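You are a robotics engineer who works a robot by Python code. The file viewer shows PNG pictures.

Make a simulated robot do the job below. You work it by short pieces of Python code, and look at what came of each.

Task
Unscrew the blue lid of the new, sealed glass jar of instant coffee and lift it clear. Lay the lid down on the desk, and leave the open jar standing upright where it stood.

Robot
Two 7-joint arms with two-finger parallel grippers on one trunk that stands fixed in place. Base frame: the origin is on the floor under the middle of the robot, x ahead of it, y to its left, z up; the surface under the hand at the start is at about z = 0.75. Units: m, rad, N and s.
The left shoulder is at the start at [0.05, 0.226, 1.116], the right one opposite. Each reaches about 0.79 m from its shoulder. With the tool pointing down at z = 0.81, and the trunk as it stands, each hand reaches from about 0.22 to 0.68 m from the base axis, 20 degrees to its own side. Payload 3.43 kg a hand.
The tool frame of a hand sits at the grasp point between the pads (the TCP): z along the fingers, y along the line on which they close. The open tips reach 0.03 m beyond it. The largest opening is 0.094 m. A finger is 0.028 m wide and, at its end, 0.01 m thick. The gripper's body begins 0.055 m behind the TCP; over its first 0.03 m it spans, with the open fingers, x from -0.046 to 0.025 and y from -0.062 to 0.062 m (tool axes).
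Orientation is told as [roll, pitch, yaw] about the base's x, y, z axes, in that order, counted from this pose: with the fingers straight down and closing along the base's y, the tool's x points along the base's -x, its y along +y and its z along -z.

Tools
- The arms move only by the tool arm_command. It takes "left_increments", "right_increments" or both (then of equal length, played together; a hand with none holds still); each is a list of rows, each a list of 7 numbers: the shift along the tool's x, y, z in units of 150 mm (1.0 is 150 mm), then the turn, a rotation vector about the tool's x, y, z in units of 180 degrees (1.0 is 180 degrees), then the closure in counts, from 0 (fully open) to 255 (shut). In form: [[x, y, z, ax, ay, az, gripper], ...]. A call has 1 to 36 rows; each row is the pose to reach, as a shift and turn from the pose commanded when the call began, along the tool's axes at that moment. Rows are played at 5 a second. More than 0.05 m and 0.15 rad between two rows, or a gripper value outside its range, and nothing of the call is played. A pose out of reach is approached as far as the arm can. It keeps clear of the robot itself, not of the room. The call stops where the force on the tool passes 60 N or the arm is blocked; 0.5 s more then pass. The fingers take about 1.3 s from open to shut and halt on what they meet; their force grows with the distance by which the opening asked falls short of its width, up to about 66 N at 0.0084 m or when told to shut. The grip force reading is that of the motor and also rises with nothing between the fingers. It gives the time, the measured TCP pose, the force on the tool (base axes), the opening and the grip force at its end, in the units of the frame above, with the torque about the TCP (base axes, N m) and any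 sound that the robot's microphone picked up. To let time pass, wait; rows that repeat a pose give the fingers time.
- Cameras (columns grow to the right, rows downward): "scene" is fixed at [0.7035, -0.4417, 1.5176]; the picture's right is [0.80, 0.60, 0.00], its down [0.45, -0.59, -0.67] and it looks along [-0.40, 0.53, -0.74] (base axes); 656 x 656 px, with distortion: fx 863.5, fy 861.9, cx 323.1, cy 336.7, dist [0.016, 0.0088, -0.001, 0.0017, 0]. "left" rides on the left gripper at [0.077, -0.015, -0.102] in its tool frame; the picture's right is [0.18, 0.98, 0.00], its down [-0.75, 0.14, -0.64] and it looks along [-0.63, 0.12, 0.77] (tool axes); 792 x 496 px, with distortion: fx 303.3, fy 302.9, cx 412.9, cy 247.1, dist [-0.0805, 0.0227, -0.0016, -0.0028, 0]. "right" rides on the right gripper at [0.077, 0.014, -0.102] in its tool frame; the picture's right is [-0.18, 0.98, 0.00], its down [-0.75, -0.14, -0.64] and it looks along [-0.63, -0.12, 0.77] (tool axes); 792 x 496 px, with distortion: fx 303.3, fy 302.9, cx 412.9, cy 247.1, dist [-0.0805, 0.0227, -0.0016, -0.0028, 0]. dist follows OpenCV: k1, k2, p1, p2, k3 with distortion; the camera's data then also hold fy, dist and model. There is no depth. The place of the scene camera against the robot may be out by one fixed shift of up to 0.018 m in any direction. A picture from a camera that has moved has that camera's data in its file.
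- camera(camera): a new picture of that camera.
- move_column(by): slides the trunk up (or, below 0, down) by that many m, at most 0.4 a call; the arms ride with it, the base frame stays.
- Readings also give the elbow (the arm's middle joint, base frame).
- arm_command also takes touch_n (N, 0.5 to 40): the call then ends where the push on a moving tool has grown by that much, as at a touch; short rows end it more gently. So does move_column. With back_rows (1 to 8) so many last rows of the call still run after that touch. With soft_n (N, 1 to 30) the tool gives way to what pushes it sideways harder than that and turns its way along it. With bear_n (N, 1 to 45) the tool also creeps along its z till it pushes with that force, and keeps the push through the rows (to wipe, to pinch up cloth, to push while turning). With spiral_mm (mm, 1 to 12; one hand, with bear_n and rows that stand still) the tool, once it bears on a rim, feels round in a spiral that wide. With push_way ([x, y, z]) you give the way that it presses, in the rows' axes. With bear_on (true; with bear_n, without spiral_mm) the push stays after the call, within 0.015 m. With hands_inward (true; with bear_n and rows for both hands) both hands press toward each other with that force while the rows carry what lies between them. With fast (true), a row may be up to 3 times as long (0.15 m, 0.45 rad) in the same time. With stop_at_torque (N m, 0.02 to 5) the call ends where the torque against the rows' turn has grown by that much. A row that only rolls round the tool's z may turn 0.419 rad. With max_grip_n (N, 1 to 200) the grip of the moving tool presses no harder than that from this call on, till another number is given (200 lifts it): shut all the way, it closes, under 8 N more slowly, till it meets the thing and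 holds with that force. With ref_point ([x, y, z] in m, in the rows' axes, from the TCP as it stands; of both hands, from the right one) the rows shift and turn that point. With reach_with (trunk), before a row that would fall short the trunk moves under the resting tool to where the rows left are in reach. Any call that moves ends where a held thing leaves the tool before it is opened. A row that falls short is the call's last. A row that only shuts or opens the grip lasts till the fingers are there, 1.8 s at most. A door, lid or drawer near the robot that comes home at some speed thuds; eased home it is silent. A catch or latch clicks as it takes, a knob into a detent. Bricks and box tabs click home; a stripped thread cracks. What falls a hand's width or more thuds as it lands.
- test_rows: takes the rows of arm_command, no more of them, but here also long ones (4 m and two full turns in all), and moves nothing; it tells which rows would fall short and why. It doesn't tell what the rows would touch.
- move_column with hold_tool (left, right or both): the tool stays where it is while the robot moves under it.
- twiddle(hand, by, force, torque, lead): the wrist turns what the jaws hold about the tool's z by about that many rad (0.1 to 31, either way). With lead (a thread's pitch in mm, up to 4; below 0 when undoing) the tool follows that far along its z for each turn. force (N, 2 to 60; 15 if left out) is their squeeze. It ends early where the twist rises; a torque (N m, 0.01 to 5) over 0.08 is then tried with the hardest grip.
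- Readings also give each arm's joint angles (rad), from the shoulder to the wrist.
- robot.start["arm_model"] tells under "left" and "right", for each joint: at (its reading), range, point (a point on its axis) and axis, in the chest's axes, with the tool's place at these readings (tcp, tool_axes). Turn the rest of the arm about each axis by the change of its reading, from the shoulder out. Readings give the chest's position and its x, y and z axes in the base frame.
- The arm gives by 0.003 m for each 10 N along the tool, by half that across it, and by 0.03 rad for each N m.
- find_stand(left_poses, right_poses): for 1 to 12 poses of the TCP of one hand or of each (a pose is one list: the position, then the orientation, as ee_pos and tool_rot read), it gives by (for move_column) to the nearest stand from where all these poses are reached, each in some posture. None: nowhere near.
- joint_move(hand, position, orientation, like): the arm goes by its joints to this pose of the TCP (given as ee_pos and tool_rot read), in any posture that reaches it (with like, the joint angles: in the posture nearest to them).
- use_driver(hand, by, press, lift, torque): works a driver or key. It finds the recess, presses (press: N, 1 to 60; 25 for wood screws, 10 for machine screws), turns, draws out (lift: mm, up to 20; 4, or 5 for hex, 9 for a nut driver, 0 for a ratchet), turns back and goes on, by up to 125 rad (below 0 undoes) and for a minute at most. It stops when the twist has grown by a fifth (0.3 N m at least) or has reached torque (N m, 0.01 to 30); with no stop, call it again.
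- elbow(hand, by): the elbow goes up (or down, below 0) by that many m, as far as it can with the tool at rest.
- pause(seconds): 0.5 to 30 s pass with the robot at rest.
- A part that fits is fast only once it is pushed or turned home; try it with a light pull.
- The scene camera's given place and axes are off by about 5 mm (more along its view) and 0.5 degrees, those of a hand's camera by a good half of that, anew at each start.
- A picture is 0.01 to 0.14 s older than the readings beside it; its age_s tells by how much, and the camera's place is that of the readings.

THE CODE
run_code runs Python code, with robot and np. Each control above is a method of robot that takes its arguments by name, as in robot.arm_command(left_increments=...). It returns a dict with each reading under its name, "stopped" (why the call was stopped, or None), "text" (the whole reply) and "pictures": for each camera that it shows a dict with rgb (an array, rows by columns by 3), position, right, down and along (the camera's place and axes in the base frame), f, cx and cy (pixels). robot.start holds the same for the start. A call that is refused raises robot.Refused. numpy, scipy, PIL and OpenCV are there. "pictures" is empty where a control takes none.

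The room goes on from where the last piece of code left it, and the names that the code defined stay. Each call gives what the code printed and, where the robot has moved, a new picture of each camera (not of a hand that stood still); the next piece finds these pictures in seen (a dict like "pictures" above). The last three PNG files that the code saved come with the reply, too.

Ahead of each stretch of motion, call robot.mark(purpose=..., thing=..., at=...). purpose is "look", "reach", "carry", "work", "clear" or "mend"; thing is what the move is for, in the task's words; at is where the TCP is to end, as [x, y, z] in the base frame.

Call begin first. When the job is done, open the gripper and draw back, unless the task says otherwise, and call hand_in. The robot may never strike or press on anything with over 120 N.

Request:
begin()

```text
The code runs in /workdir/runs/start0.
clock: 0.0
left_ee_pos: [0.3955, 0.1101, 1.1438]
left_tool_rot: [-0.004, 0.0, 0.002]
left_wrist_force: [0.8, -0.2, 0.4]
left_wrist_torque: [-0.01, -0.01, 0.03]
left_width: 0.0939
left_grip_force: 0.1
left_joint angles: [1.915, 0.531, -1.281, 1.702, -1.187, 1.97, -1.845]
left_elbow: [0.3053, 0.3632, 1.2133]
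right_ee_pos: [0.3478, -0.215, 1.1015]
right_tool_rot: [0.0, 0.0, -0.001]
right_wrist_force: [-0.3, 0.0, -0.1]
right_wrist_torque: [-0.01, 0.02, 0.01]
right_width: 0.0938
right_grip_force: 0.1
right_joint angles: [1.799, 0.939, -1.206, 2.044, -1.173, 1.983, -1.927]
right_elbow: [0.2359, -0.4594, 1.1668]
trunk travel left (down, up): [-0.143, 0.123]
chest position: [-0.0004, 0.0008, 1.1157]
chest axes: [[1.0, 0.0, 0.0], [0.0, 1.0, 0.0], [0.0, 0.0, 1.0]]
at 0 s; pictures: scene, right, left
```

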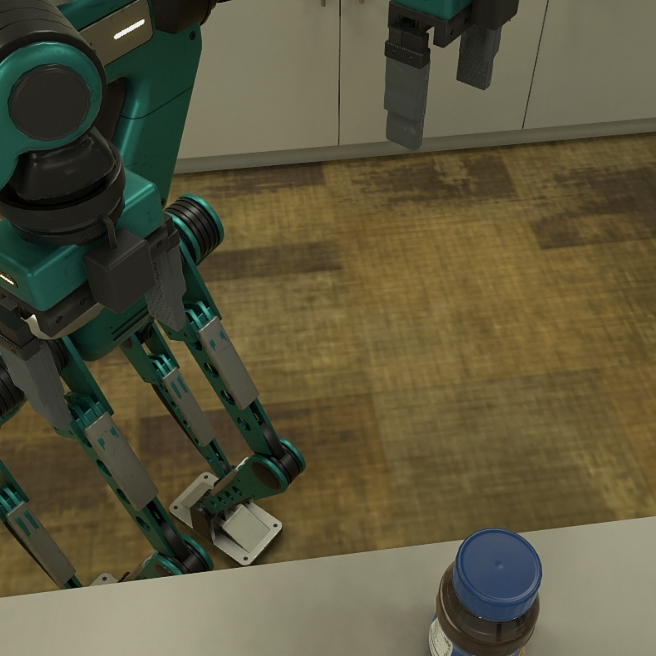

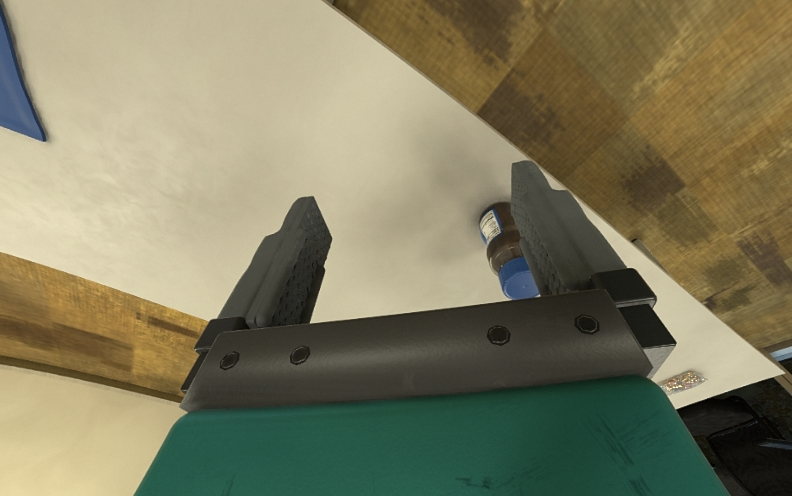

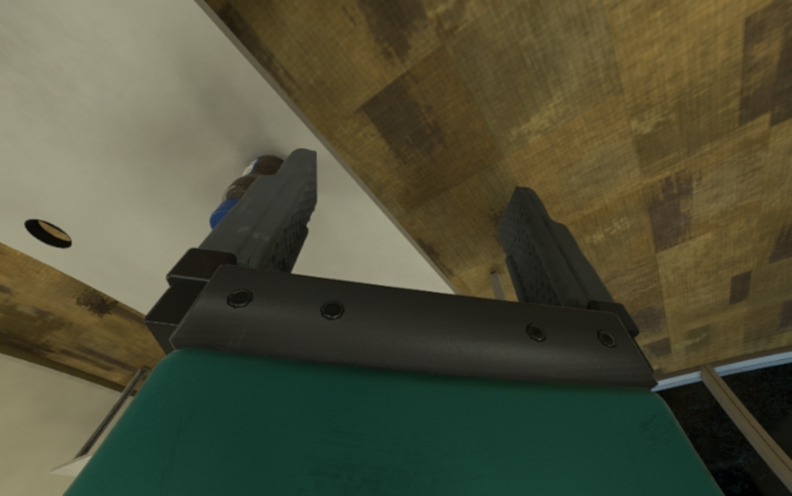

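```python
import cv2, json
from PIL import Image
S=robot.start
print(S.keys())
for k,p in S['pictures'].items():
    print(k,{a:(b if a!='rgb' else b.shape) for a,b in p.items()})
print(S['arm_model'])
def crop(p,x0,y0,x1,y1,s,name):
    im=Image.fromarray(p['rgb'][y0:y1,x0:x1]).resize(((x1-x0)*s,(y1-y0)*s),Image.BICUBIC); im.save(name)
P=S['pictures']
crop(P['scene'],400,496,580,656,5,'a.png')
crop(P['right'],450,180,580,320,6,'b.png')
crop(P['left'],190,130,320,260,6,'c.png')
```

```text
dict_keys(['stopped', 'text', 'clock', 'left_ee_pos', 'left_tool_rot', 'left_wrist_force', 'left_wrist_torque', 'left_width', 'left_grip_force', 'left_joint angles', 'left_elbow', 'right_ee_pos', 'right_tool_rot', 'right_wrist_force', 'right_wrist_torque', 'right_width', 'right_grip_force', 'right_joint angles', 'right_elbow', 'trunk travel left (down, up)', 'chest position', 'chest axes', 'pictures', 'arm_model'])
scene {'position': array([ 0.7035, -0.4417,  1.5176]), 'right': array([0.7974, 0.6034, 0.    ]), 'down': array([ 0.4489, -0.5932, -0.6683]), 'along': array([-0.4033,  0.5329, -0.7439]), 'f': 863.5, 'cx': 323.1, 'cy': 336.7, 'fy': 861.9, 'dist': array([ 0.016 ,  0.0088, -0.001 ,  0.0017,  0.    ]), 'model': 'radial', 'age_s': 0.085, 'rgb': (656, 656, 3)}
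right {'position': array([ 0.2719, -0.2026,  1.2013]), 'right': array([1.869e-01, 9.824e-01, 4.000e-04]), 'down': array([ 0.753 , -0.1435,  0.6422]), 'along': array([ 0.6309, -0.1198, -0.7666]), 'f': 303.3, 'cx': 412.9, 'cy': 247.1, 'fy': 302.9, 'dist': array([-0.0805,  0.0227, -0.0016, -0.0028,  0.    ]), 'model': 'radial', 'age_s': 0.04, 'rgb': (496, 792, 3)}
left {'position': array([0.3184, 0.0941, 1.2467]), 'right': array([-0.1865,  0.9825, -0.0032]), 'down': array([0.7529, 0.145 , 0.6419]), 'along': array([ 0.6312,  0.1173, -0.7667]), 'f': 303.3, 'cx': 412.9, 'cy': 247.1, 'fy': 302.9, 'dist': array([-0.0805,  0.0227, -0.0016, -0.0028,  0.    ]), 'model': 'radial', 'age_s': 0.029, 'rgb': (496, 792, 3)}
{'left': {'at': [1.9141, 0.53023, -1.28107, 1.70152, -1.1877, 1.971, -1.84534], 'range': [[-1.15192, 2.96706], [-0.40143, 2.56563], [-2.56563, 2.56563], [0.03491, 2.51327], [-2.86234, 2.86234], [-2.00713, 2.00713], [-3.00197, 3.00197]], 'point': [[0.05, 0.1612, 0.0], [0.05, 0.2256, 0.0], [0.124, 0.2717, 0.0265], [0.304, 0.3627, 0.0969], [0.3447, 0.2873, 0.1405], [0.3949, 0.1102, 0.2186], [0.3949, 0.1101, 0.1636]], 'axis': [[0.0, -1.0, 0.0], [-0.3366, 0.0, 0.9416], [-0.8124, -0.5057, -0.2904], [0.4586, -0.2464, -0.8538], [-0.2511, 0.8857, -0.3906], [0.9621, 0.2728, 0.0002], [-0.0005, 0.001, 1.0]], 'slides': [False, False, False, False, False, False, False], 'tcp': [0.395, 0.11, 0.0286], 'tool_axes': [[-1.0, -0.0019, -0.0005], [-0.0019, 1.0, -0.001], [0.0005, -0.001, -1.0]]}, 'right': {'at': [1.79926, 0.93951, -1.2062, 2.04361, -1.17269, 1.982, -1.92597], 'range': [[-1.15192, 2.96706], [-0.40143, 2.56563], [-2.56563, 2.56563], [0.03491, 2.51327], [-2.86234, 2.86234], [-2.00713, 2.00713], [-3.00197, 3.00197]], 'point': [[0.05, -0.1612, 0.0], [0.05, -0.2256, 0.0], [0.1024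, -0.2992, 0.0122], [0.2377, -0.4598, 0.051], [0.284, -0.3884, 0.0957], [0.3481, -0.2168, 0.1758], [0.3481, -0.2167, 0.1208]], 'axis': [[0.0, -1.0, 0.0], [0.2265, 0.0, -0.974], [0.5748, -0.8073, 0.1337], [-0.492, -0.2104, 0.8448], [0.3204, 0.8585, 0.4004], [-0.9369, 0.3495, 0.0002], [0.0, 0.0008, -1.0]], 'slides': [False, False, False, False, False, False, False], 'tcp': [0.3481, -0.2166, -0.0142], 'tool_axes': [[-1.0, 0.0019, 0.0], [0.0019, 1.0, 0.0008], [0.0, 0.0008, -1.0]]}}
at 0 s; pictures: a.png, b.png, c.png
```

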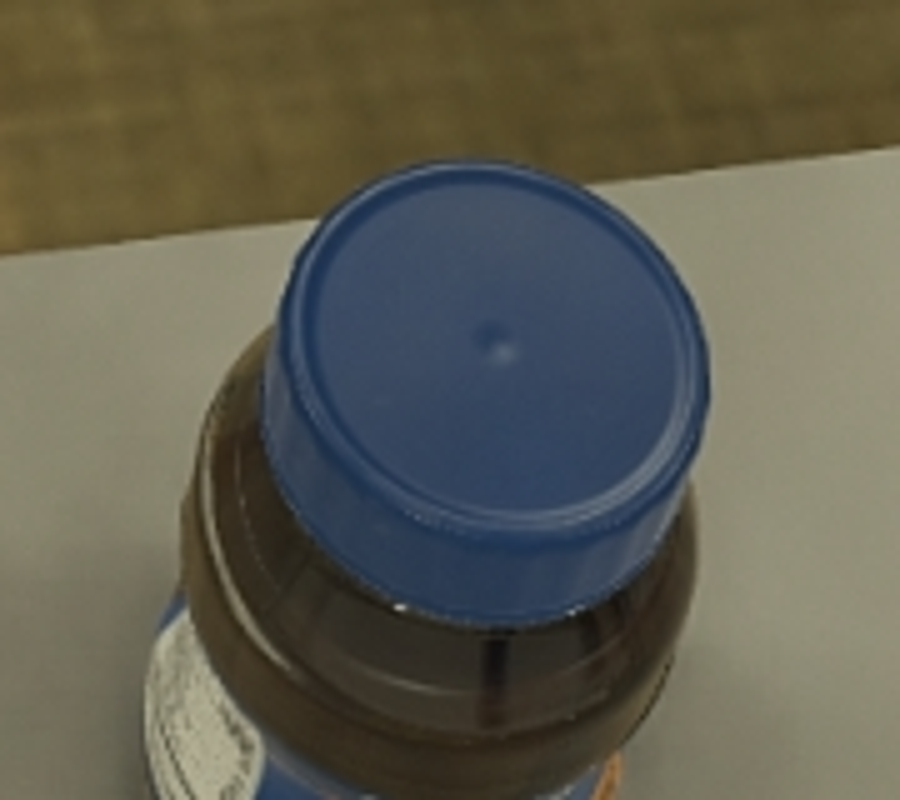

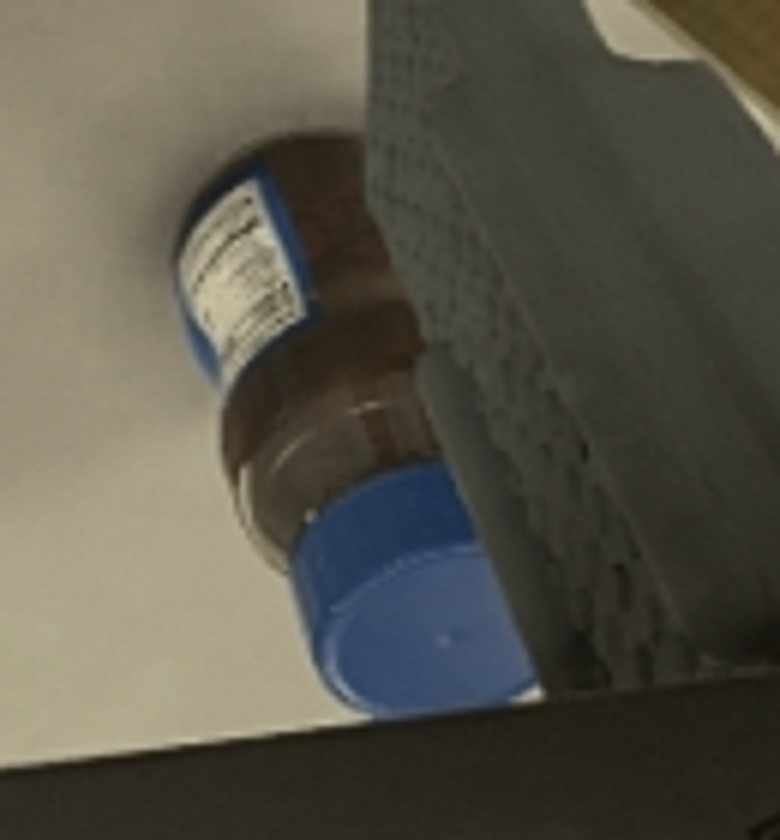

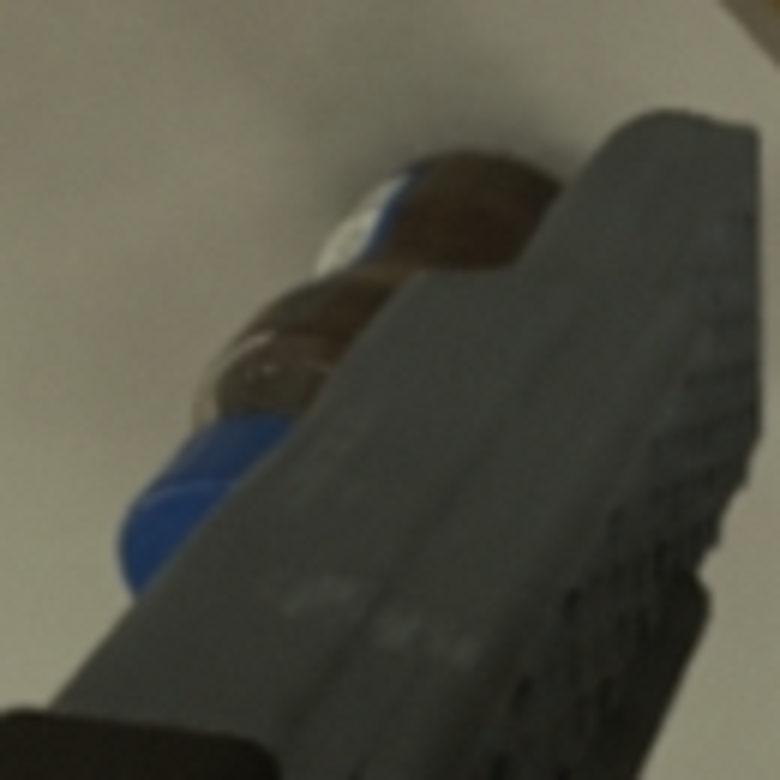

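```python
def KK(p): return np.array([[p['f'],0,p['cx']],[0,p['fy'],p['cy']],[0,0,1]])
def RR(p): return np.array([p['right'],p['down'],p['along']])
def ray(p,u,v):
    x=cv2.undistortPointsIter(np.array([[[u,v]]],float),KK(p),np.array(p['dist']),None,None,(3,100,1e-9))[0,0]
    d=RR(p).T@np.array([x[0],x[1],1]); return np.array(p['position']),d/np.linalg.norm(d)
def proj(p,X):
    X=np.atleast_2d(X).astype(float); c=(X-p['position'])@RR(p).T
    return cv2.projectPoints(c,np.zeros(3),np.zeros(3),KK(p),np.array(p['dist']))[0][:,0]
def onz(p,u,v,z):
    o,d=ray(p,u,v); return o+d*(z-o[2])/d[2]
def tri(rs):
    A=sum(np.eye(3)-np.outer(d,d) for o,d in rs); b=sum((np.eye(3)-np.outer(d,d))@o for o,d in rs)
    X=np.linalg.solve(A,b); return X,[np.linalg.norm(np.cross(X-o,d)) for o,d in rs]
np.set_printoptions(precision=4,suppress=True)
def uc(x,y,x0,y0,s): return (x0+(x+.5)/s-.5,y0+(y+.5)/s-.5)
X,e=tri([ray(P['scene'],*uc(496,345,400,496,5)),ray(P['right'],*uc(451,638,450,180,6))]); print(X,e)
for pt in [(283,335),(709,375),(470,160),(510,540)]:
    q=onz(P['scene'],*uc(*pt,400,496,5),X[2]); print(q,np.linalg.norm(q-X))
print('desk edge')
for k,pts in dict(scene=[(0,598),(330,557),(655,517)],right=[(330,3),(480,117),(640,252),(785,373),(680,407),(0,253),(205,320),(45,140),(0,125),(5,5),(685,382)],left=[(198,2),(300,132),(450,293),(0,243),(140,312),(48,233)]).items():
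    for pt in pts: print(k,pt,onz(P[k],*pt,0.75))
print('base')
for pt in [(175,255),(215,175),(300,132),(360,135)]: print(onz(P['right'],*uc(*pt,450,180,6),0.755))
for pt in [(320,260),(380,185),(460,150),(560,185)]: print(onz(P['left'],*uc(*pt,190,130,6),0.755))
```

```text
[ 0.6213 -0.1045  0.9011] [np.float64(0.002772700280312946), np.float64(0.0027727002803129477)]
[ 0.594  -0.1261  0.9011] 0.034803191579346304
[ 0.6496 -0.0923  0.9011] 0.030831382457424006
[ 0.6019 -0.0819  0.9011] 0.02983329990775912
[ 0.6384 -0.1344  0.9011] 0.034390802436065744
desk edge
scene (0, 598) [ 0.2448 -0.338   0.75  ]
scene (330, 557) [ 0.4666 -0.1177  0.75  ]
scene (655, 517) [0.6994 0.1145 0.75  ]
right (330, 3) [ 0.2523 -0.2985  0.75  ]
right (480, 117) [ 0.4202 -0.1315  0.75  ]
right (640, 252) [0.7451 0.1861 0.75  ]
right (785, 373) [1.437  0.8732 0.75  ]
right (680, 407) [1.6712 0.6266 0.75  ]
right (0, 253) [ 0.4997 -1.1283  0.75  ]
right (205, 320) [ 0.7834 -0.837   0.75  ]
right (45, 140) [ 0.3204 -0.7995  0.75  ]
right (0, 125) [ 0.2907 -0.8412  0.75  ]
right (5, 5) [ 0.183  -0.6793  0.75  ]
right (685, 382) [1.4303 0.5496 0.75  ]
left (198, 2) [ 0.3656 -0.1867  0.75  ]
left (300, 132) [ 0.5197 -0.058   0.75  ]
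left (450, 293) [0.8548 0.2872 0.75  ]
left (0, 243) [ 0.8947 -0.7472  0.75  ]
left (140, 312) [ 1.1055 -0.5321  0.75  ]
left (48, 233) [ 0.8413 -0.6246  0.75  ]
base
[ 0.6036 -0.1445  0.755 ]
[ 0.5771 -0.1315  0.755 ]
[ 0.5668 -0.1067  0.755 ]
[ 0.571  -0.0894  0.755 ]
[ 0.6104 -0.162   0.755 ]
[ 0.5825 -0.1405  0.755 ]
[ 0.5674 -0.1159  0.755 ]
[ 0.5733 -0.0879  0.755 ]
at 0 s; pictures: none, as the robot has not moved
```

```python
from scipy.spatial.transform import Rotation as Rot, Slerp
from scipy.optimize import least_squares
AM=S['arm_model']; R0=np.diag([-1.,1,-1])
def rpy2R(r): return Rot.from_euler('xyz',r).as_matrix()@R0
def R2rpy(R): return Rot.from_matrix(R@R0.T).as_euler('xyz')
chest=np.array(S['chest position'])
def fk(h,q,ch=None):
    ch=chest if ch is None else ch
    m=AM[h]; R=np.eye(3); t=np.zeros(3); pts=[]
    for i in range(7):
        a=np.array(m['axis'][i]); a/=np.linalg.norm(a); p=np.array(m['point'][i])
        pts.append(R@p+t+ch)
        Ri=Rot.from_rotvec(a*(q[i]-m['at'][i])).as_matrix()
        t=t+R@(p-Ri@p); R=R@Ri
    return R@np.array(m['tcp'])+t+ch, R@np.array(m['tool_axes']).T, np.array(pts)
def ik(h,p,R,q0,w=0.002):
    rg=np.array(AM[h]['range']); q0=np.clip(q0,rg[:,0]+1e-3,rg[:,1]-1e-3)
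    def f(q):
        a,b,_=fk(h,q); return np.r_[a-p,0.3*Rot.from_matrix(b@R.T).as_rotvec(),w*(q-q0)]
    s=least_squares(f,q0,bounds=(rg[:,0],rg[:,1])); return s.x,np.linalg.norm(s.fun[:6])
def sideR(yaw,tilt,up=True):
    z=np.array([np.cos(yaw)*np.cos(tilt),np.sin(yaw)*np.cos(tilt),-np.sin(tilt)])
    x=np.array([0,0,1.])-z*z[2]; x/=np.linalg.norm(x)
    if not up: x=-x
    return np.c_[x,np.cross(z,x),z]
J=np.array([0.613,-0.111])
qL=np.array(S['left_joint angles']); qR=np.array(S['right_joint angles'])
for yaw in (-30,-45,-60):
  for tilt in (0,10):
    for up in (True,False):
        R=sideR(np.radians(yaw),np.radians(tilt),up)
        for q7 in ((-1.8,1.2) if up else (-1.8,)):
            q0=qL.copy(); q0[6]=q7; q0[5]=0.8
            q,e=ik('left',np.r_[J,0.81],R,q0); print(yaw,tilt,up,q,round(e,4),fk('left',q)[2][3])
for z in (0.89,0.98):
  for yaw in (-3,-2,-1,0,1,2,3):
    q0=qR.copy(); q0[6]-=yaw
    q,e=ik('right',np.r_[J,z],rpy2R([0,0,yaw]),q0); print(z,yaw,q,round(e,4),fk('right',q)[2][3])
```

```text
-30 0 True [ 0.7807 -0.0369 -1.275   0.8806 -1.3958 -0.4736 -0.9264] 0.0001 [0.2669 0.1961 0.9047]
-30 0 True [ 0.9837 -0.0219 -1.7151  0.8793 -1.064  -0.6719 -0.7948] 0.0001 [0.3005 0.2    0.9453]
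-30 0 False [ 0.6648 -0.1419 -0.7686  0.7388 -2.8623 -0.2279 -3.002 ] 0.0441 [0.2453 0.1697 0.8894]
-30 10 True [ 0.7857 -0.0056 -1.2107  1.0061 -0.7791 -0.4053 -1.5583] 0.0 [0.2694 0.206  0.906 ]
-30 10 True [ 0.4453 -0.36   -0.3172  1.0059 -2.8623  0.1686 -0.4551] 0.0002 [0.1883 0.1135 0.8693]
-30 10 False [ 0.6475 -0.1007 -0.7557  0.928  -2.8623  0.1033 -3.002 ] 0.0411 [0.2427 0.1822 0.8845]
-45 0 True [ 1.0039  0.0308 -1.6955  0.8177 -1.6566 -0.4875 -0.2385] 0.0002 [0.305  0.2159 0.9502]
-45 0 True [ 0.9504  0.0335 -1.5675  0.8161 -1.8027 -0.4332 -0.2154] 0.0001 [0.2973 0.2166 0.9389]
-45 0 False [ 0.7584 -0.0138 -1.0936  0.8159 -2.6072 -0.2662 -3.002 ] 0.0001 [0.2651 0.2044 0.9017]
-45 10 True [ 0.7971  0.0381 -1.1281  0.9514 -0.902  -0.0244 -1.5037] 0.0 [0.2733 0.2199 0.9092]
-45 10 True [ 0.7706  0.0244 -1.0676  0.9508 -2.468   0.0183  0.0032] 0.0001 [0.2684 0.2163 0.9042]
-45 10 False [ 0.7728  0.0256 -1.0729  0.9509 -2.5994  0.0168 -3.002 ] 0.0001 [0.2688 0.2166 0.9046]
-60 0 True [ 0.7835 -0.1119 -0.7615  0.5643 -0.6549  0.6123 -2.1041] 0.0001 [0.2719 0.1787 0.9132]
-60 0 True [ 1.1063 -0.0457 -1.9775  0.5642 -2.1066 -0.6785  0.4789] 0.0001 [0.3167 0.1942 0.9731]
-60 0 False [ 1.1032 -0.0445 -1.9664  0.5642 -2.1198 -0.6757 -2.6602] 0.0001 [0.3163 0.1944 0.9724]
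-60 10 True [ 0.8455  0.0009 -1.0216  0.7514 -0.7868  0.4031 -1.7228] 0.0001 [0.2839 0.2096 0.922 ]
-60 10 True [ 1.2042  0.0223 -2.0018  0.7513 -2.1141 -0.4522  0.5042] 0.0001 [0.3305 0.215  0.9989]
-60 10 False [ 1.1985  0.0248 -1.9859  0.7514 -2.1364 -0.4468 -2.6302] 0.0001 [0.33   0.2156 0.9976]
0.89 -3 [ 1.5059  0.1425 -1.5664  0.6943 -1.6083  1.5182  0.4111] 0.0001 [ 0.3525 -0.2481  1.0961]
0.89 -2 [ 1.5059  0.1424 -1.5664  0.6942 -1.6083  1.5182 -0.589 ] 0.0001 [ 0.3525 -0.2481  1.0961]
0.89 -1 [ 1.5059  0.1424 -1.5664  0.6942 -1.6083  1.5182 -1.589 ] 0.0001 [ 0.3525 -0.2481  1.0961]
0.89 0 [ 1.5059  0.1424 -1.5663  0.6943 -1.6083  1.5182 -2.5889] 0.0001 [ 0.3525 -0.2481  1.0961]
0.89 1 [ 1.6653  0.3336 -1.8685  1.3001 -1.5709  1.2854 -3.002 ] 0.0899 [ 0.3421 -0.3062  1.1376]
0.89 2 [ 2.0263  0.1892 -2.5656  1.7795 -2.0712  0.511  -3.002 ] 0.2027 [ 0.3268 -0.2712  1.2328]
0.89 3 [ 1.8085  0.1776 -2.5656  1.029  -2.8623 -0.7144 -3.002 ] 0.2604 [ 0.346  -0.2678  1.1703]
0.98 -3 [ 1.6524  0.134  -1.5275  0.6766 -1.5623  1.6676  0.4032] 0.0001 [ 0.3522 -0.2456  1.1413]
0.98 -2 [ 1.6524  0.1339 -1.5275  0.6766 -1.5623  1.6676 -0.5968] 0.0001 [ 0.3522 -0.2456  1.1413]
0.98 -1 [ 1.6524  0.1339 -1.5275  0.6765 -1.5623  1.6676 -1.5968] 0.0001 [ 0.3522 -0.2456  1.1413]
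0.98 0 [ 1.6524  0.1339 -1.5275  0.6766 -1.5623  1.6676 -2.5968] 0.0001 [ 0.3522 -0.2456  1.1414]
0.98 1 [ 1.7087  0.3607 -1.6434  1.31   -1.5707  1.5253 -3.002 ] 0.0957 [ 0.3383 -0.3134  1.1543]
0.98 2 [ 2.2245  0.1813 -2.5656  1.8808 -1.9704  0.5045 -3.002 ] 0.2259 [ 0.2985 -0.2689  1.2853]
0.98 3 [ 1.5699  0.0454 -2.5656  0.0349 -2.8623 -1.6115 -3.002 ] 0.259 [ 0.3535 -0.2277  1.0986]
at 0 s; pictures: none, as the robot has not moved
```

```python
from PIL import ImageDraw
def overlay(p,box,s,circles,name,pts=None):
    x0,y0,x1,y1=box
    im=Image.fromarray(p['rgb'][y0:y1,x0:x1]).resize(((x1-x0)*s,(y1-y0)*s),Image.BICUBIC); d=ImageDraw.Draw(im)
    a=np.linspace(0,2*np.pi,90)
    for (cx,cy,z,r,col) in circles:
        uv=proj(p,np.c_[cx+r*np.cos(a),cy+r*np.sin(a),z+0*a]); uv=(uv-[x0,y0]+.5)*s-.5
        for u,v in uv: d.ellipse([u-1,v-1,u+1,v+1],fill=col)
    if pts is not None:
        for u,v in (proj(p,pts)-[x0,y0]+.5)*s-.5: d.ellipse([u-3,v-3,u+3,v+3],fill='red')
    im.save(name)
# lid top rim points
obs=[('right',uc(x,y,450,180,6)) for x,y in [(312,650),(335,603),(380,568),(430,548),(475,542),(330,692),(360,713)]]+[('left',uc(x,y,190,130,6)) for x,y in [(118,550),(128,515),(160,488),(200,480),(232,482),(130,590)]]
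def fitc(obs,PP,x0):
    def f(x): return [np.linalg.norm(onz(PP[k],*uv,x[2])[:2]-x[:2])-x[3] for k,uv in obs]
    s=least_squares(f,x0); return s.x,s.fun
print(fitc(obs,P,[0.61,-0.11,0.9,0.03]))
print(onz(P['right'],*uc(451,638,450,180,6),0.90),onz(P['right'],*uc(451,638,450,180,6),0.91),onz(P['right'],*uc(451,638,450,180,6),0.92))
obs2=[('right',uc(x,y,450,180,6)) for x,y in [(175,240),(215,175),(255,145),(300,131),(360,133)]]+[('left',uc(x,y,190,130,6)) for x,y in [(380,183),(420,160),(460,150),(510,156),(558,183)]]
print(fitc(obs2,P,[0.61,-0.11,0.76,0.04]))
crop(P['left'],180,0,480,310,3,'a.png'); crop(P['right'],310,0,690,300,3,'b.png'); crop(P['scene'],0,150,260,450,3,'c.png')
```

```text
(array([ 0.6057, -0.1077,  0.9151,  0.0308]), array([ 0.0004, -0.    , -0.0003, -0.0002, -0.0003, -0.0002,  0.0002,
        0.    , -0.    ,  0.0002,  0.0002,  0.0003, -0.0004]))
[ 0.6245 -0.1013  0.9   ] [ 0.6128 -0.1046  0.91  ] [ 0.6011 -0.108   0.92  ]
(array([ 0.6029, -0.107 ,  0.7591,  0.0386]), array([ 0.    , -0.0005,  0.0005,  0.0005,  0.0004,  0.0006, -0.0009,
       -0.0003,  0.0002, -0.0007]))
at 0 s; pictures: a.png, b.png, c.png
```

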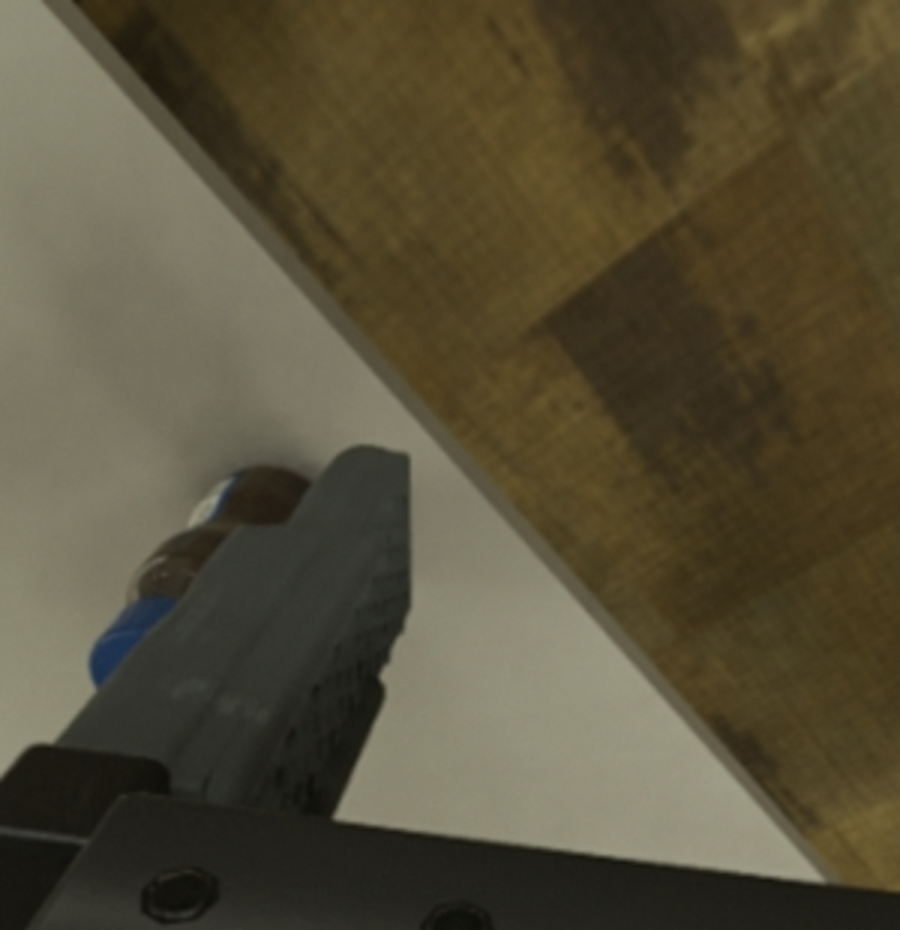

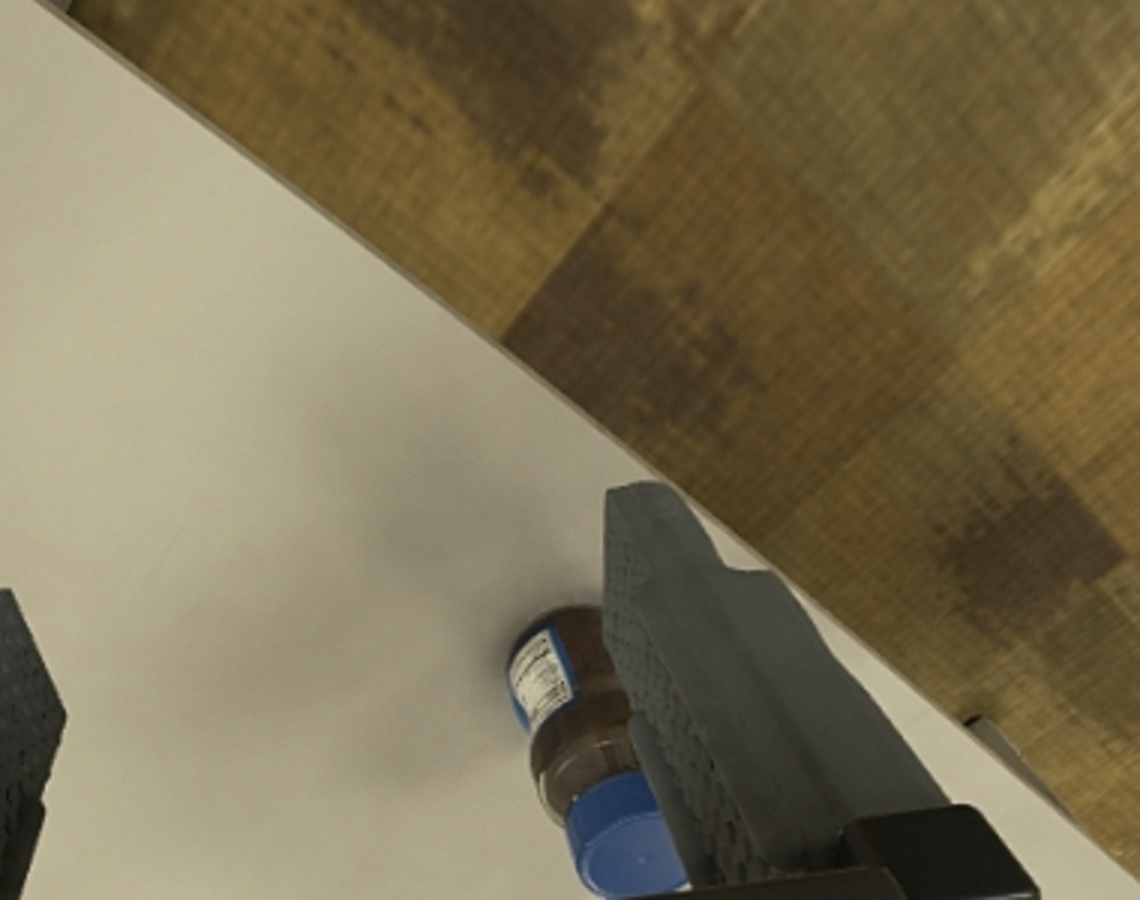

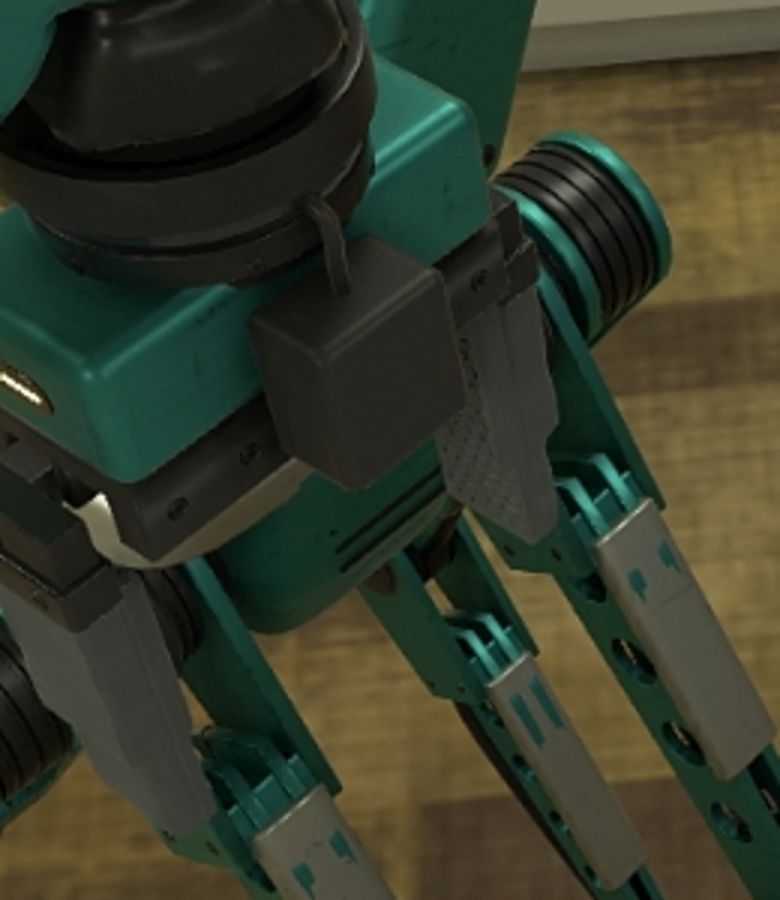

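```python
J=np.array([0.605,-0.1075])
C=[(*J,0.915,0.031,'red'),(*J,0.89,0.031,'yellow'),(*J,0.86,0.0386,'lime'),(*J,0.83,0.035,'cyan'),(*J,0.80,0.0386,'magenta'),(*J,0.757,0.0386,'white')]
overlay(P['right'],(450,180,580,320),6,C,'a.png'); overlay(P['left'],(190,130,320,260),6,C,'b.png')
cmd={h:[np.array(S[h+'_ee_pos']),rpy2R(S[h+'_tool_rot'])] for h in ('left','right')}
def mkrows(h,poses,g):
    p0,Ra=cmd[h]; rows=[]; prev=np.zeros(3)
    gs=g if hasattr(g,'__len__') else [g]*len(poses)
    for (p,R),gg in zip(poses,gs):
        rv=Rot.from_matrix(Ra.T@R).as_rotvec(); n=np.linalg.norm(rv)
        if n>1e-6:
            c=[rv/n*(n+2*np.pi*k) for k in (-1,0,1)]; rv=min(c,key=lambda v:np.linalg.norm(v-prev))
        prev=rv
        rows.append([*map(float,Ra.T@(p-p0)/0.15),*map(float,rv/np.pi),int(gg)])
    return rows
def ease(n,a=0.2):
    t=(np.arange(n)+.5)/n; v=np.minimum(1,np.minimum(t,1-t)/a); return np.cumsum(v)/v.sum()
def line(h,p,R,n):
    p0,Ra=cmd[h]; rv=Rot.from_matrix(Ra.T@R).as_rotvec()
    return [(p0+(p-p0)*s,Ra@Rot.from_rotvec(rv*s).as_matrix()) for s in ease(n)]
def steps(h,poses):
    pp=[cmd[h]]+list(poses)
    return max(np.linalg.norm(a[0]-b[0]) for a,b in zip(pp,pp[1:])),max(Rot.from_matrix(a[1].T@b[1]).magnitude() for a,b in zip(pp,pp[1:]))
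for yaw in (-35,-45,-55):
    RL=sideR(np.radians(yaw),np.radians(8))
    pL=np.r_[J,0.83]-0.115*RL[:,2]
    print(yaw,Rot.from_matrix(cmd['left'][1].T@RL).as_rotvec(),pL)
    PL=line('left',pL,RL,26); print(steps('left',PL))
    q=qL.copy()
    for i,(p,R) in enumerate(PL):
        q,e=ik('left',p,R,q)
        if i%4==1: print(i,q,round(e,4))
    ext=[(pL+RL[:,2]*d,RL) for d in (0.03,0.06,0.09,0.115)]
    print(robot.test_rows(left_increments=mkrows('left',PL+ext,0))['text'])
```

```text
-35 [ 1.7206  0.5408 -1.9818] [ 0.5117 -0.0422  0.846 ]
(np.float64(0.017017084049512403), 0.1287824324943945)
1 [ 1.8957  0.538  -1.2813  1.7012 -1.187   1.9374 -1.8164] 0.0
5 [ 1.7509  0.6184 -1.2735  1.7458 -1.1967  1.6731 -1.5872] 0.0
9 [ 1.5319  0.7288 -1.274   1.8486 -1.2868  1.2519 -1.2941] 0.0
13 [ 1.2978  0.7872 -1.3135  1.9404 -1.5352  0.7726 -0.9145] 0.0
17 [ 0.882   0.6845 -1.1574  1.9431 -2.2463  0.5035 -0.2354] 0.0
21 [ 0.336   0.2824 -0.7482  1.8032 -2.8623  0.4672  0.039 ] 0.0
25 [ 0.1265 -0.0304 -0.5051  1.7028 -2.8623  0.4085 -0.2378] 0.0
every row is in reach
-45 [ 1.6142  0.6674 -1.86  ] [ 0.5245 -0.027   0.846 ]
(np.float64(0.016930573545369344), 0.12262905350956127)
1 [ 1.8956  0.5369 -1.2819  1.6984 -1.1863  1.9401 -1.82  ] 0.0
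5 [ 1.7514  0.6076 -1.2775  1.7155 -1.1829  1.6996 -1.6209] 0.0
9 [ 1.5351  0.7064 -1.2729  1.7756 -1.2252  1.3169 -1.3834] 0.0
13 [ 1.302   0.7673 -1.2905  1.8338 -1.3353  0.8683 -1.1347] 0.0
17 [ 1.0775  0.7388 -1.3387  1.8312 -1.6545  0.3951 -0.7036] 0.0
21 [ 0.5361  0.4617 -0.9069  1.7227 -2.3722  0.3267 -0.189 ] 0.0
25 [ 0.3689  0.2839 -0.7458  1.6433 -2.546   0.2953 -0.138 ] 0.0
every row is in reach
-55 [ 1.5045  0.7826 -1.7344] [ 0.5397 -0.0142  0.846 ]
(np.float64(0.01698631027607885), 0.11658052192228567)
1 [ 1.8955  0.5357 -1.2826  1.6954 -1.1859  1.9427 -1.8237] 0.0
5 [ 1.7524  0.5947 -1.2822  1.684  -1.1722  1.7263 -1.6545] 0.0
9 [ 1.5406  0.6765 -1.2747  1.6975 -1.1768  1.3864 -1.4658] 0.0
13 [ 1.3085  0.728  -1.2697  1.7129 -1.1978  0.9923 -1.3044] 0.0
17 [ 1.0735  0.7091 -1.2717  1.6881 -1.2226  0.5658 -1.1622] 0.0
21 [ 0.8523  0.5949 -1.2499  1.587  -1.2063  0.1731 -1.0785] 0.0
25 [ 0.7345  0.5092 -1.1747  1.5185 -1.1865  0.0664 -1.0956] 0.0
every row is in reach
at 0 s; pictures: scene, a.png, b.png
```

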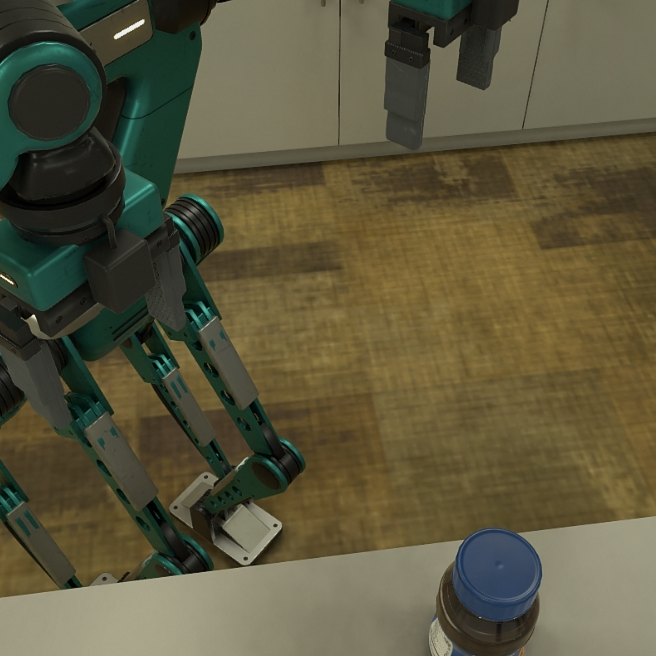

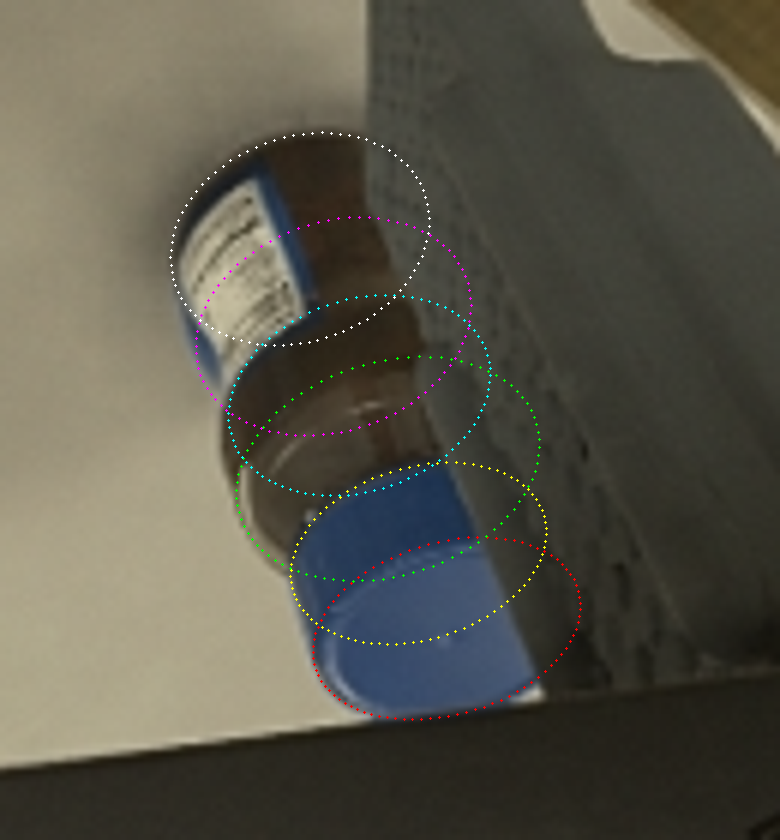

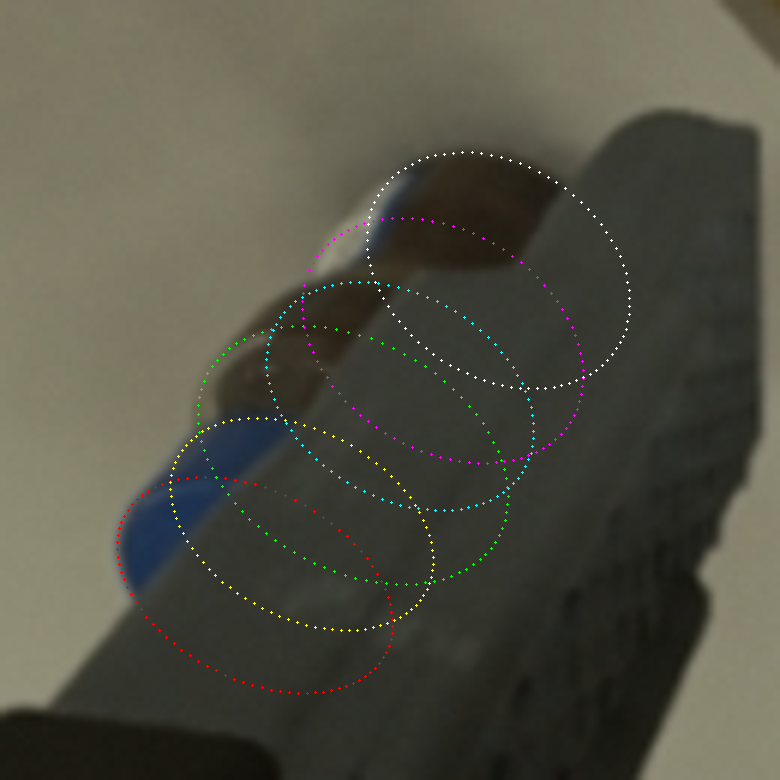

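```python
def show(r):
    print(r['text'])
def go(L=None,gl=0,Rr=None,gr=0,**kw):
    a={}
    if L is not None: a['left_increments']=mkrows('left',L,gl)
    if Rr is not None: a['right_increments']=mkrows('right',Rr,gr)
    r=robot.arm_command(**a,**kw)
    for h,PP in (('left',L),('right',Rr)):
        if PP is not None:
            cmd[h]=[PP[-1][0].copy(),PP[-1][1].copy()] if not r['stopped'] else [np.array(r[h+'_ee_pos']),rpy2R(r[h+'_tool_rot'])]
    show(r); return r
RL=sideR(np.radians(-56),np.radians(8))
pL=np.r_[J,0.815]-0.11*RL[:,2]
n=32
PL=line('left',pL,RL,n)
p0=cmd['right'][0]; pR=np.r_[J,1.0]
PR=[(p0+(pR-p0)*s,rpy2R([0,0,-3.9*s])) for s in ease(n,0.15)]
print(steps('left',PL),steps('right',PR))
t=robot.test_rows(left_increments=mkrows('left',PL,0),right_increments=mkrows('right',PR,0))['text']; print(t)
if 'every row is in reach' in t and 'short' not in t:
    robot.mark(purpose='reach',thing='glass jar (left hand) and its blue lid (right hand)',at=[float(v) for v in pL])
    r=go(PL,0,PR,0)
```

```text
(np.float64(0.014420998521782894), 0.0941787007729164) (np.float64(0.010903474439388182), 0.14333843797856097)
every row is in reach
clock: 6.8
left_ee_pos: [0.5451, -0.0161, 0.8319]
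left_tool_rot: [-0.02, 1.429, 2.14]
left_wrist_force: [1.0, 0.3, 0.0]
left_wrist_torque: [0.04, 0.04, 0.02]
left_width: 0.0939
left_grip_force: 0.0
left_joint angles: [0.688, 0.464, -1.107, 1.447, -0.99, 0.147, -1.358]
left_elbow: [0.2331, 0.3415, 0.9044]
right_ee_pos: [0.606, -0.1077, 0.9999]
right_tool_rot: [0.0, -0.004, 2.384]
right_wrist_force: [0.0, 1.3, -1.2]
right_wrist_torque: [0.03, 0.0, -0.03]
right_width: 0.0938
right_grip_force: 0.0
right_joint angles: [1.803, 0.138, -1.854, 0.724, -1.232, 1.581, 1.314]
right_elbow: [0.348, -0.2461, 1.178]
left joints allow a turn about the tool's z of: [1.92, -6.283]
right joints allow a turn about the tool's z of: [1.745, -4.189]
trunk travel left (down, up): [-0.143, 0.123]
chest position: [-0.0003, 0.0008, 1.1154]
chest axes: [[1.0, 0.0, -0.0001], [0.0, 1.0, 0.0], [0.0001, 0.0, 1.0]]
at 7 s; pictures: scene, right, left
```

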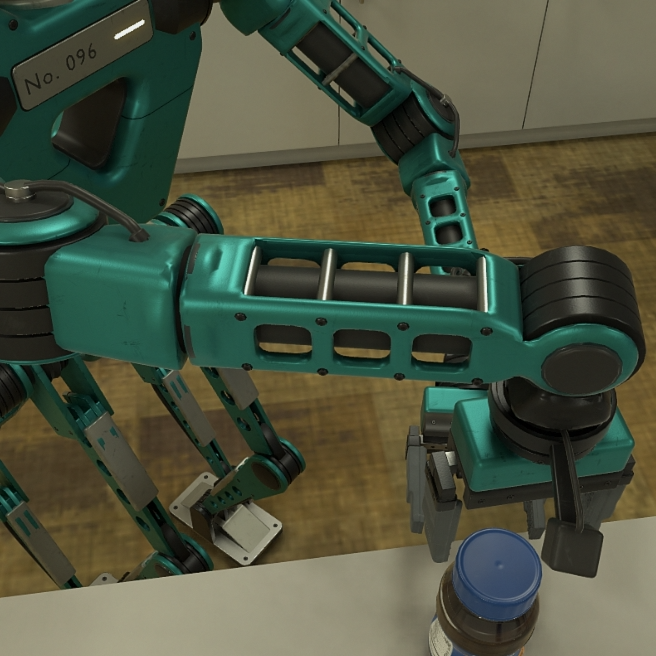

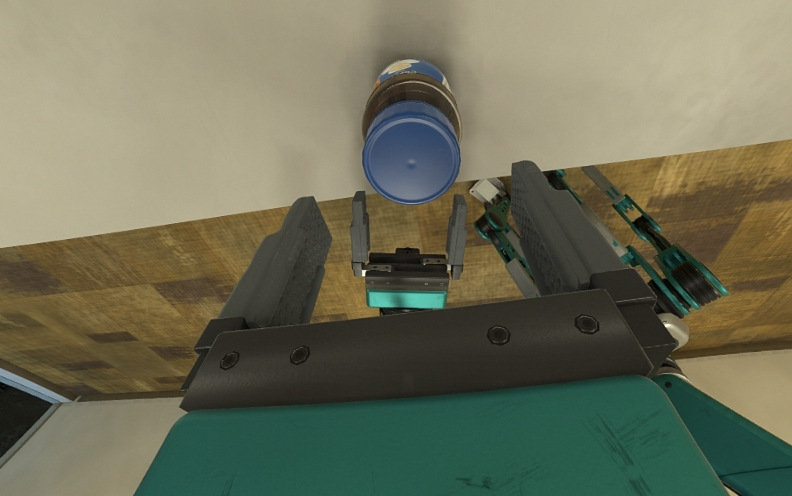

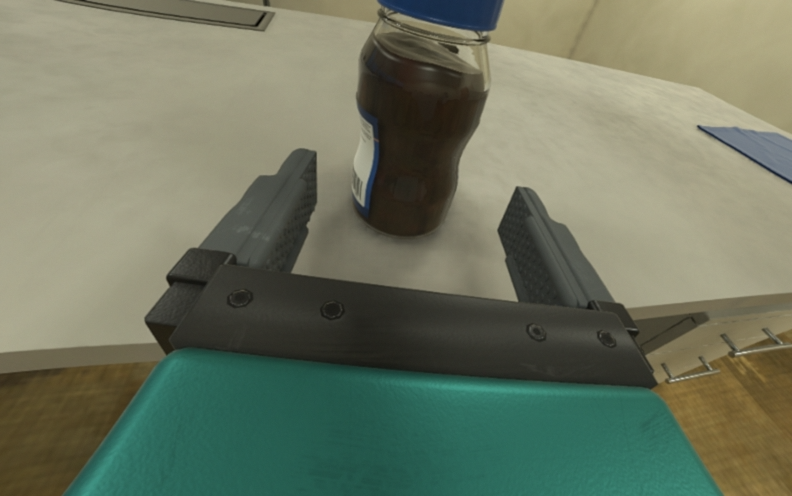

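```python
P1=dict(seen)
C=[(*J,0.915,0.031,'red'),(*J,0.89,0.031,'yellow'),(*J,0.85,0.04,'lime'),(*J,0.815,0.035,'cyan'),(*J,0.78,0.04,'magenta'),(*J,0.752,0.036,'white')]
overlay(P1['right'],(340,45,490,215),6,C[:2],'a.png'); overlay(P1['left'],(320,0,530,250),4,C,'b.png'); crop(P1['left'],320,0,530,250,4,'c.png')
X,e=tri([ray(P1['right'],411,163),ray(P['right'],*uc(451,638,450,180,6))]); print(X,e)
print(P1['left']['position'],P1['right']['position'])
```

```text
[ 0.6051 -0.1062  0.9169] [np.float64(0.000741927321225214), np.float64(0.0007419273212252663)]
[0.5075 0.0648 0.9236] [ 0.6529 -0.1731  1.0996]
at 7 s; pictures: a.png, b.png, c.png
```

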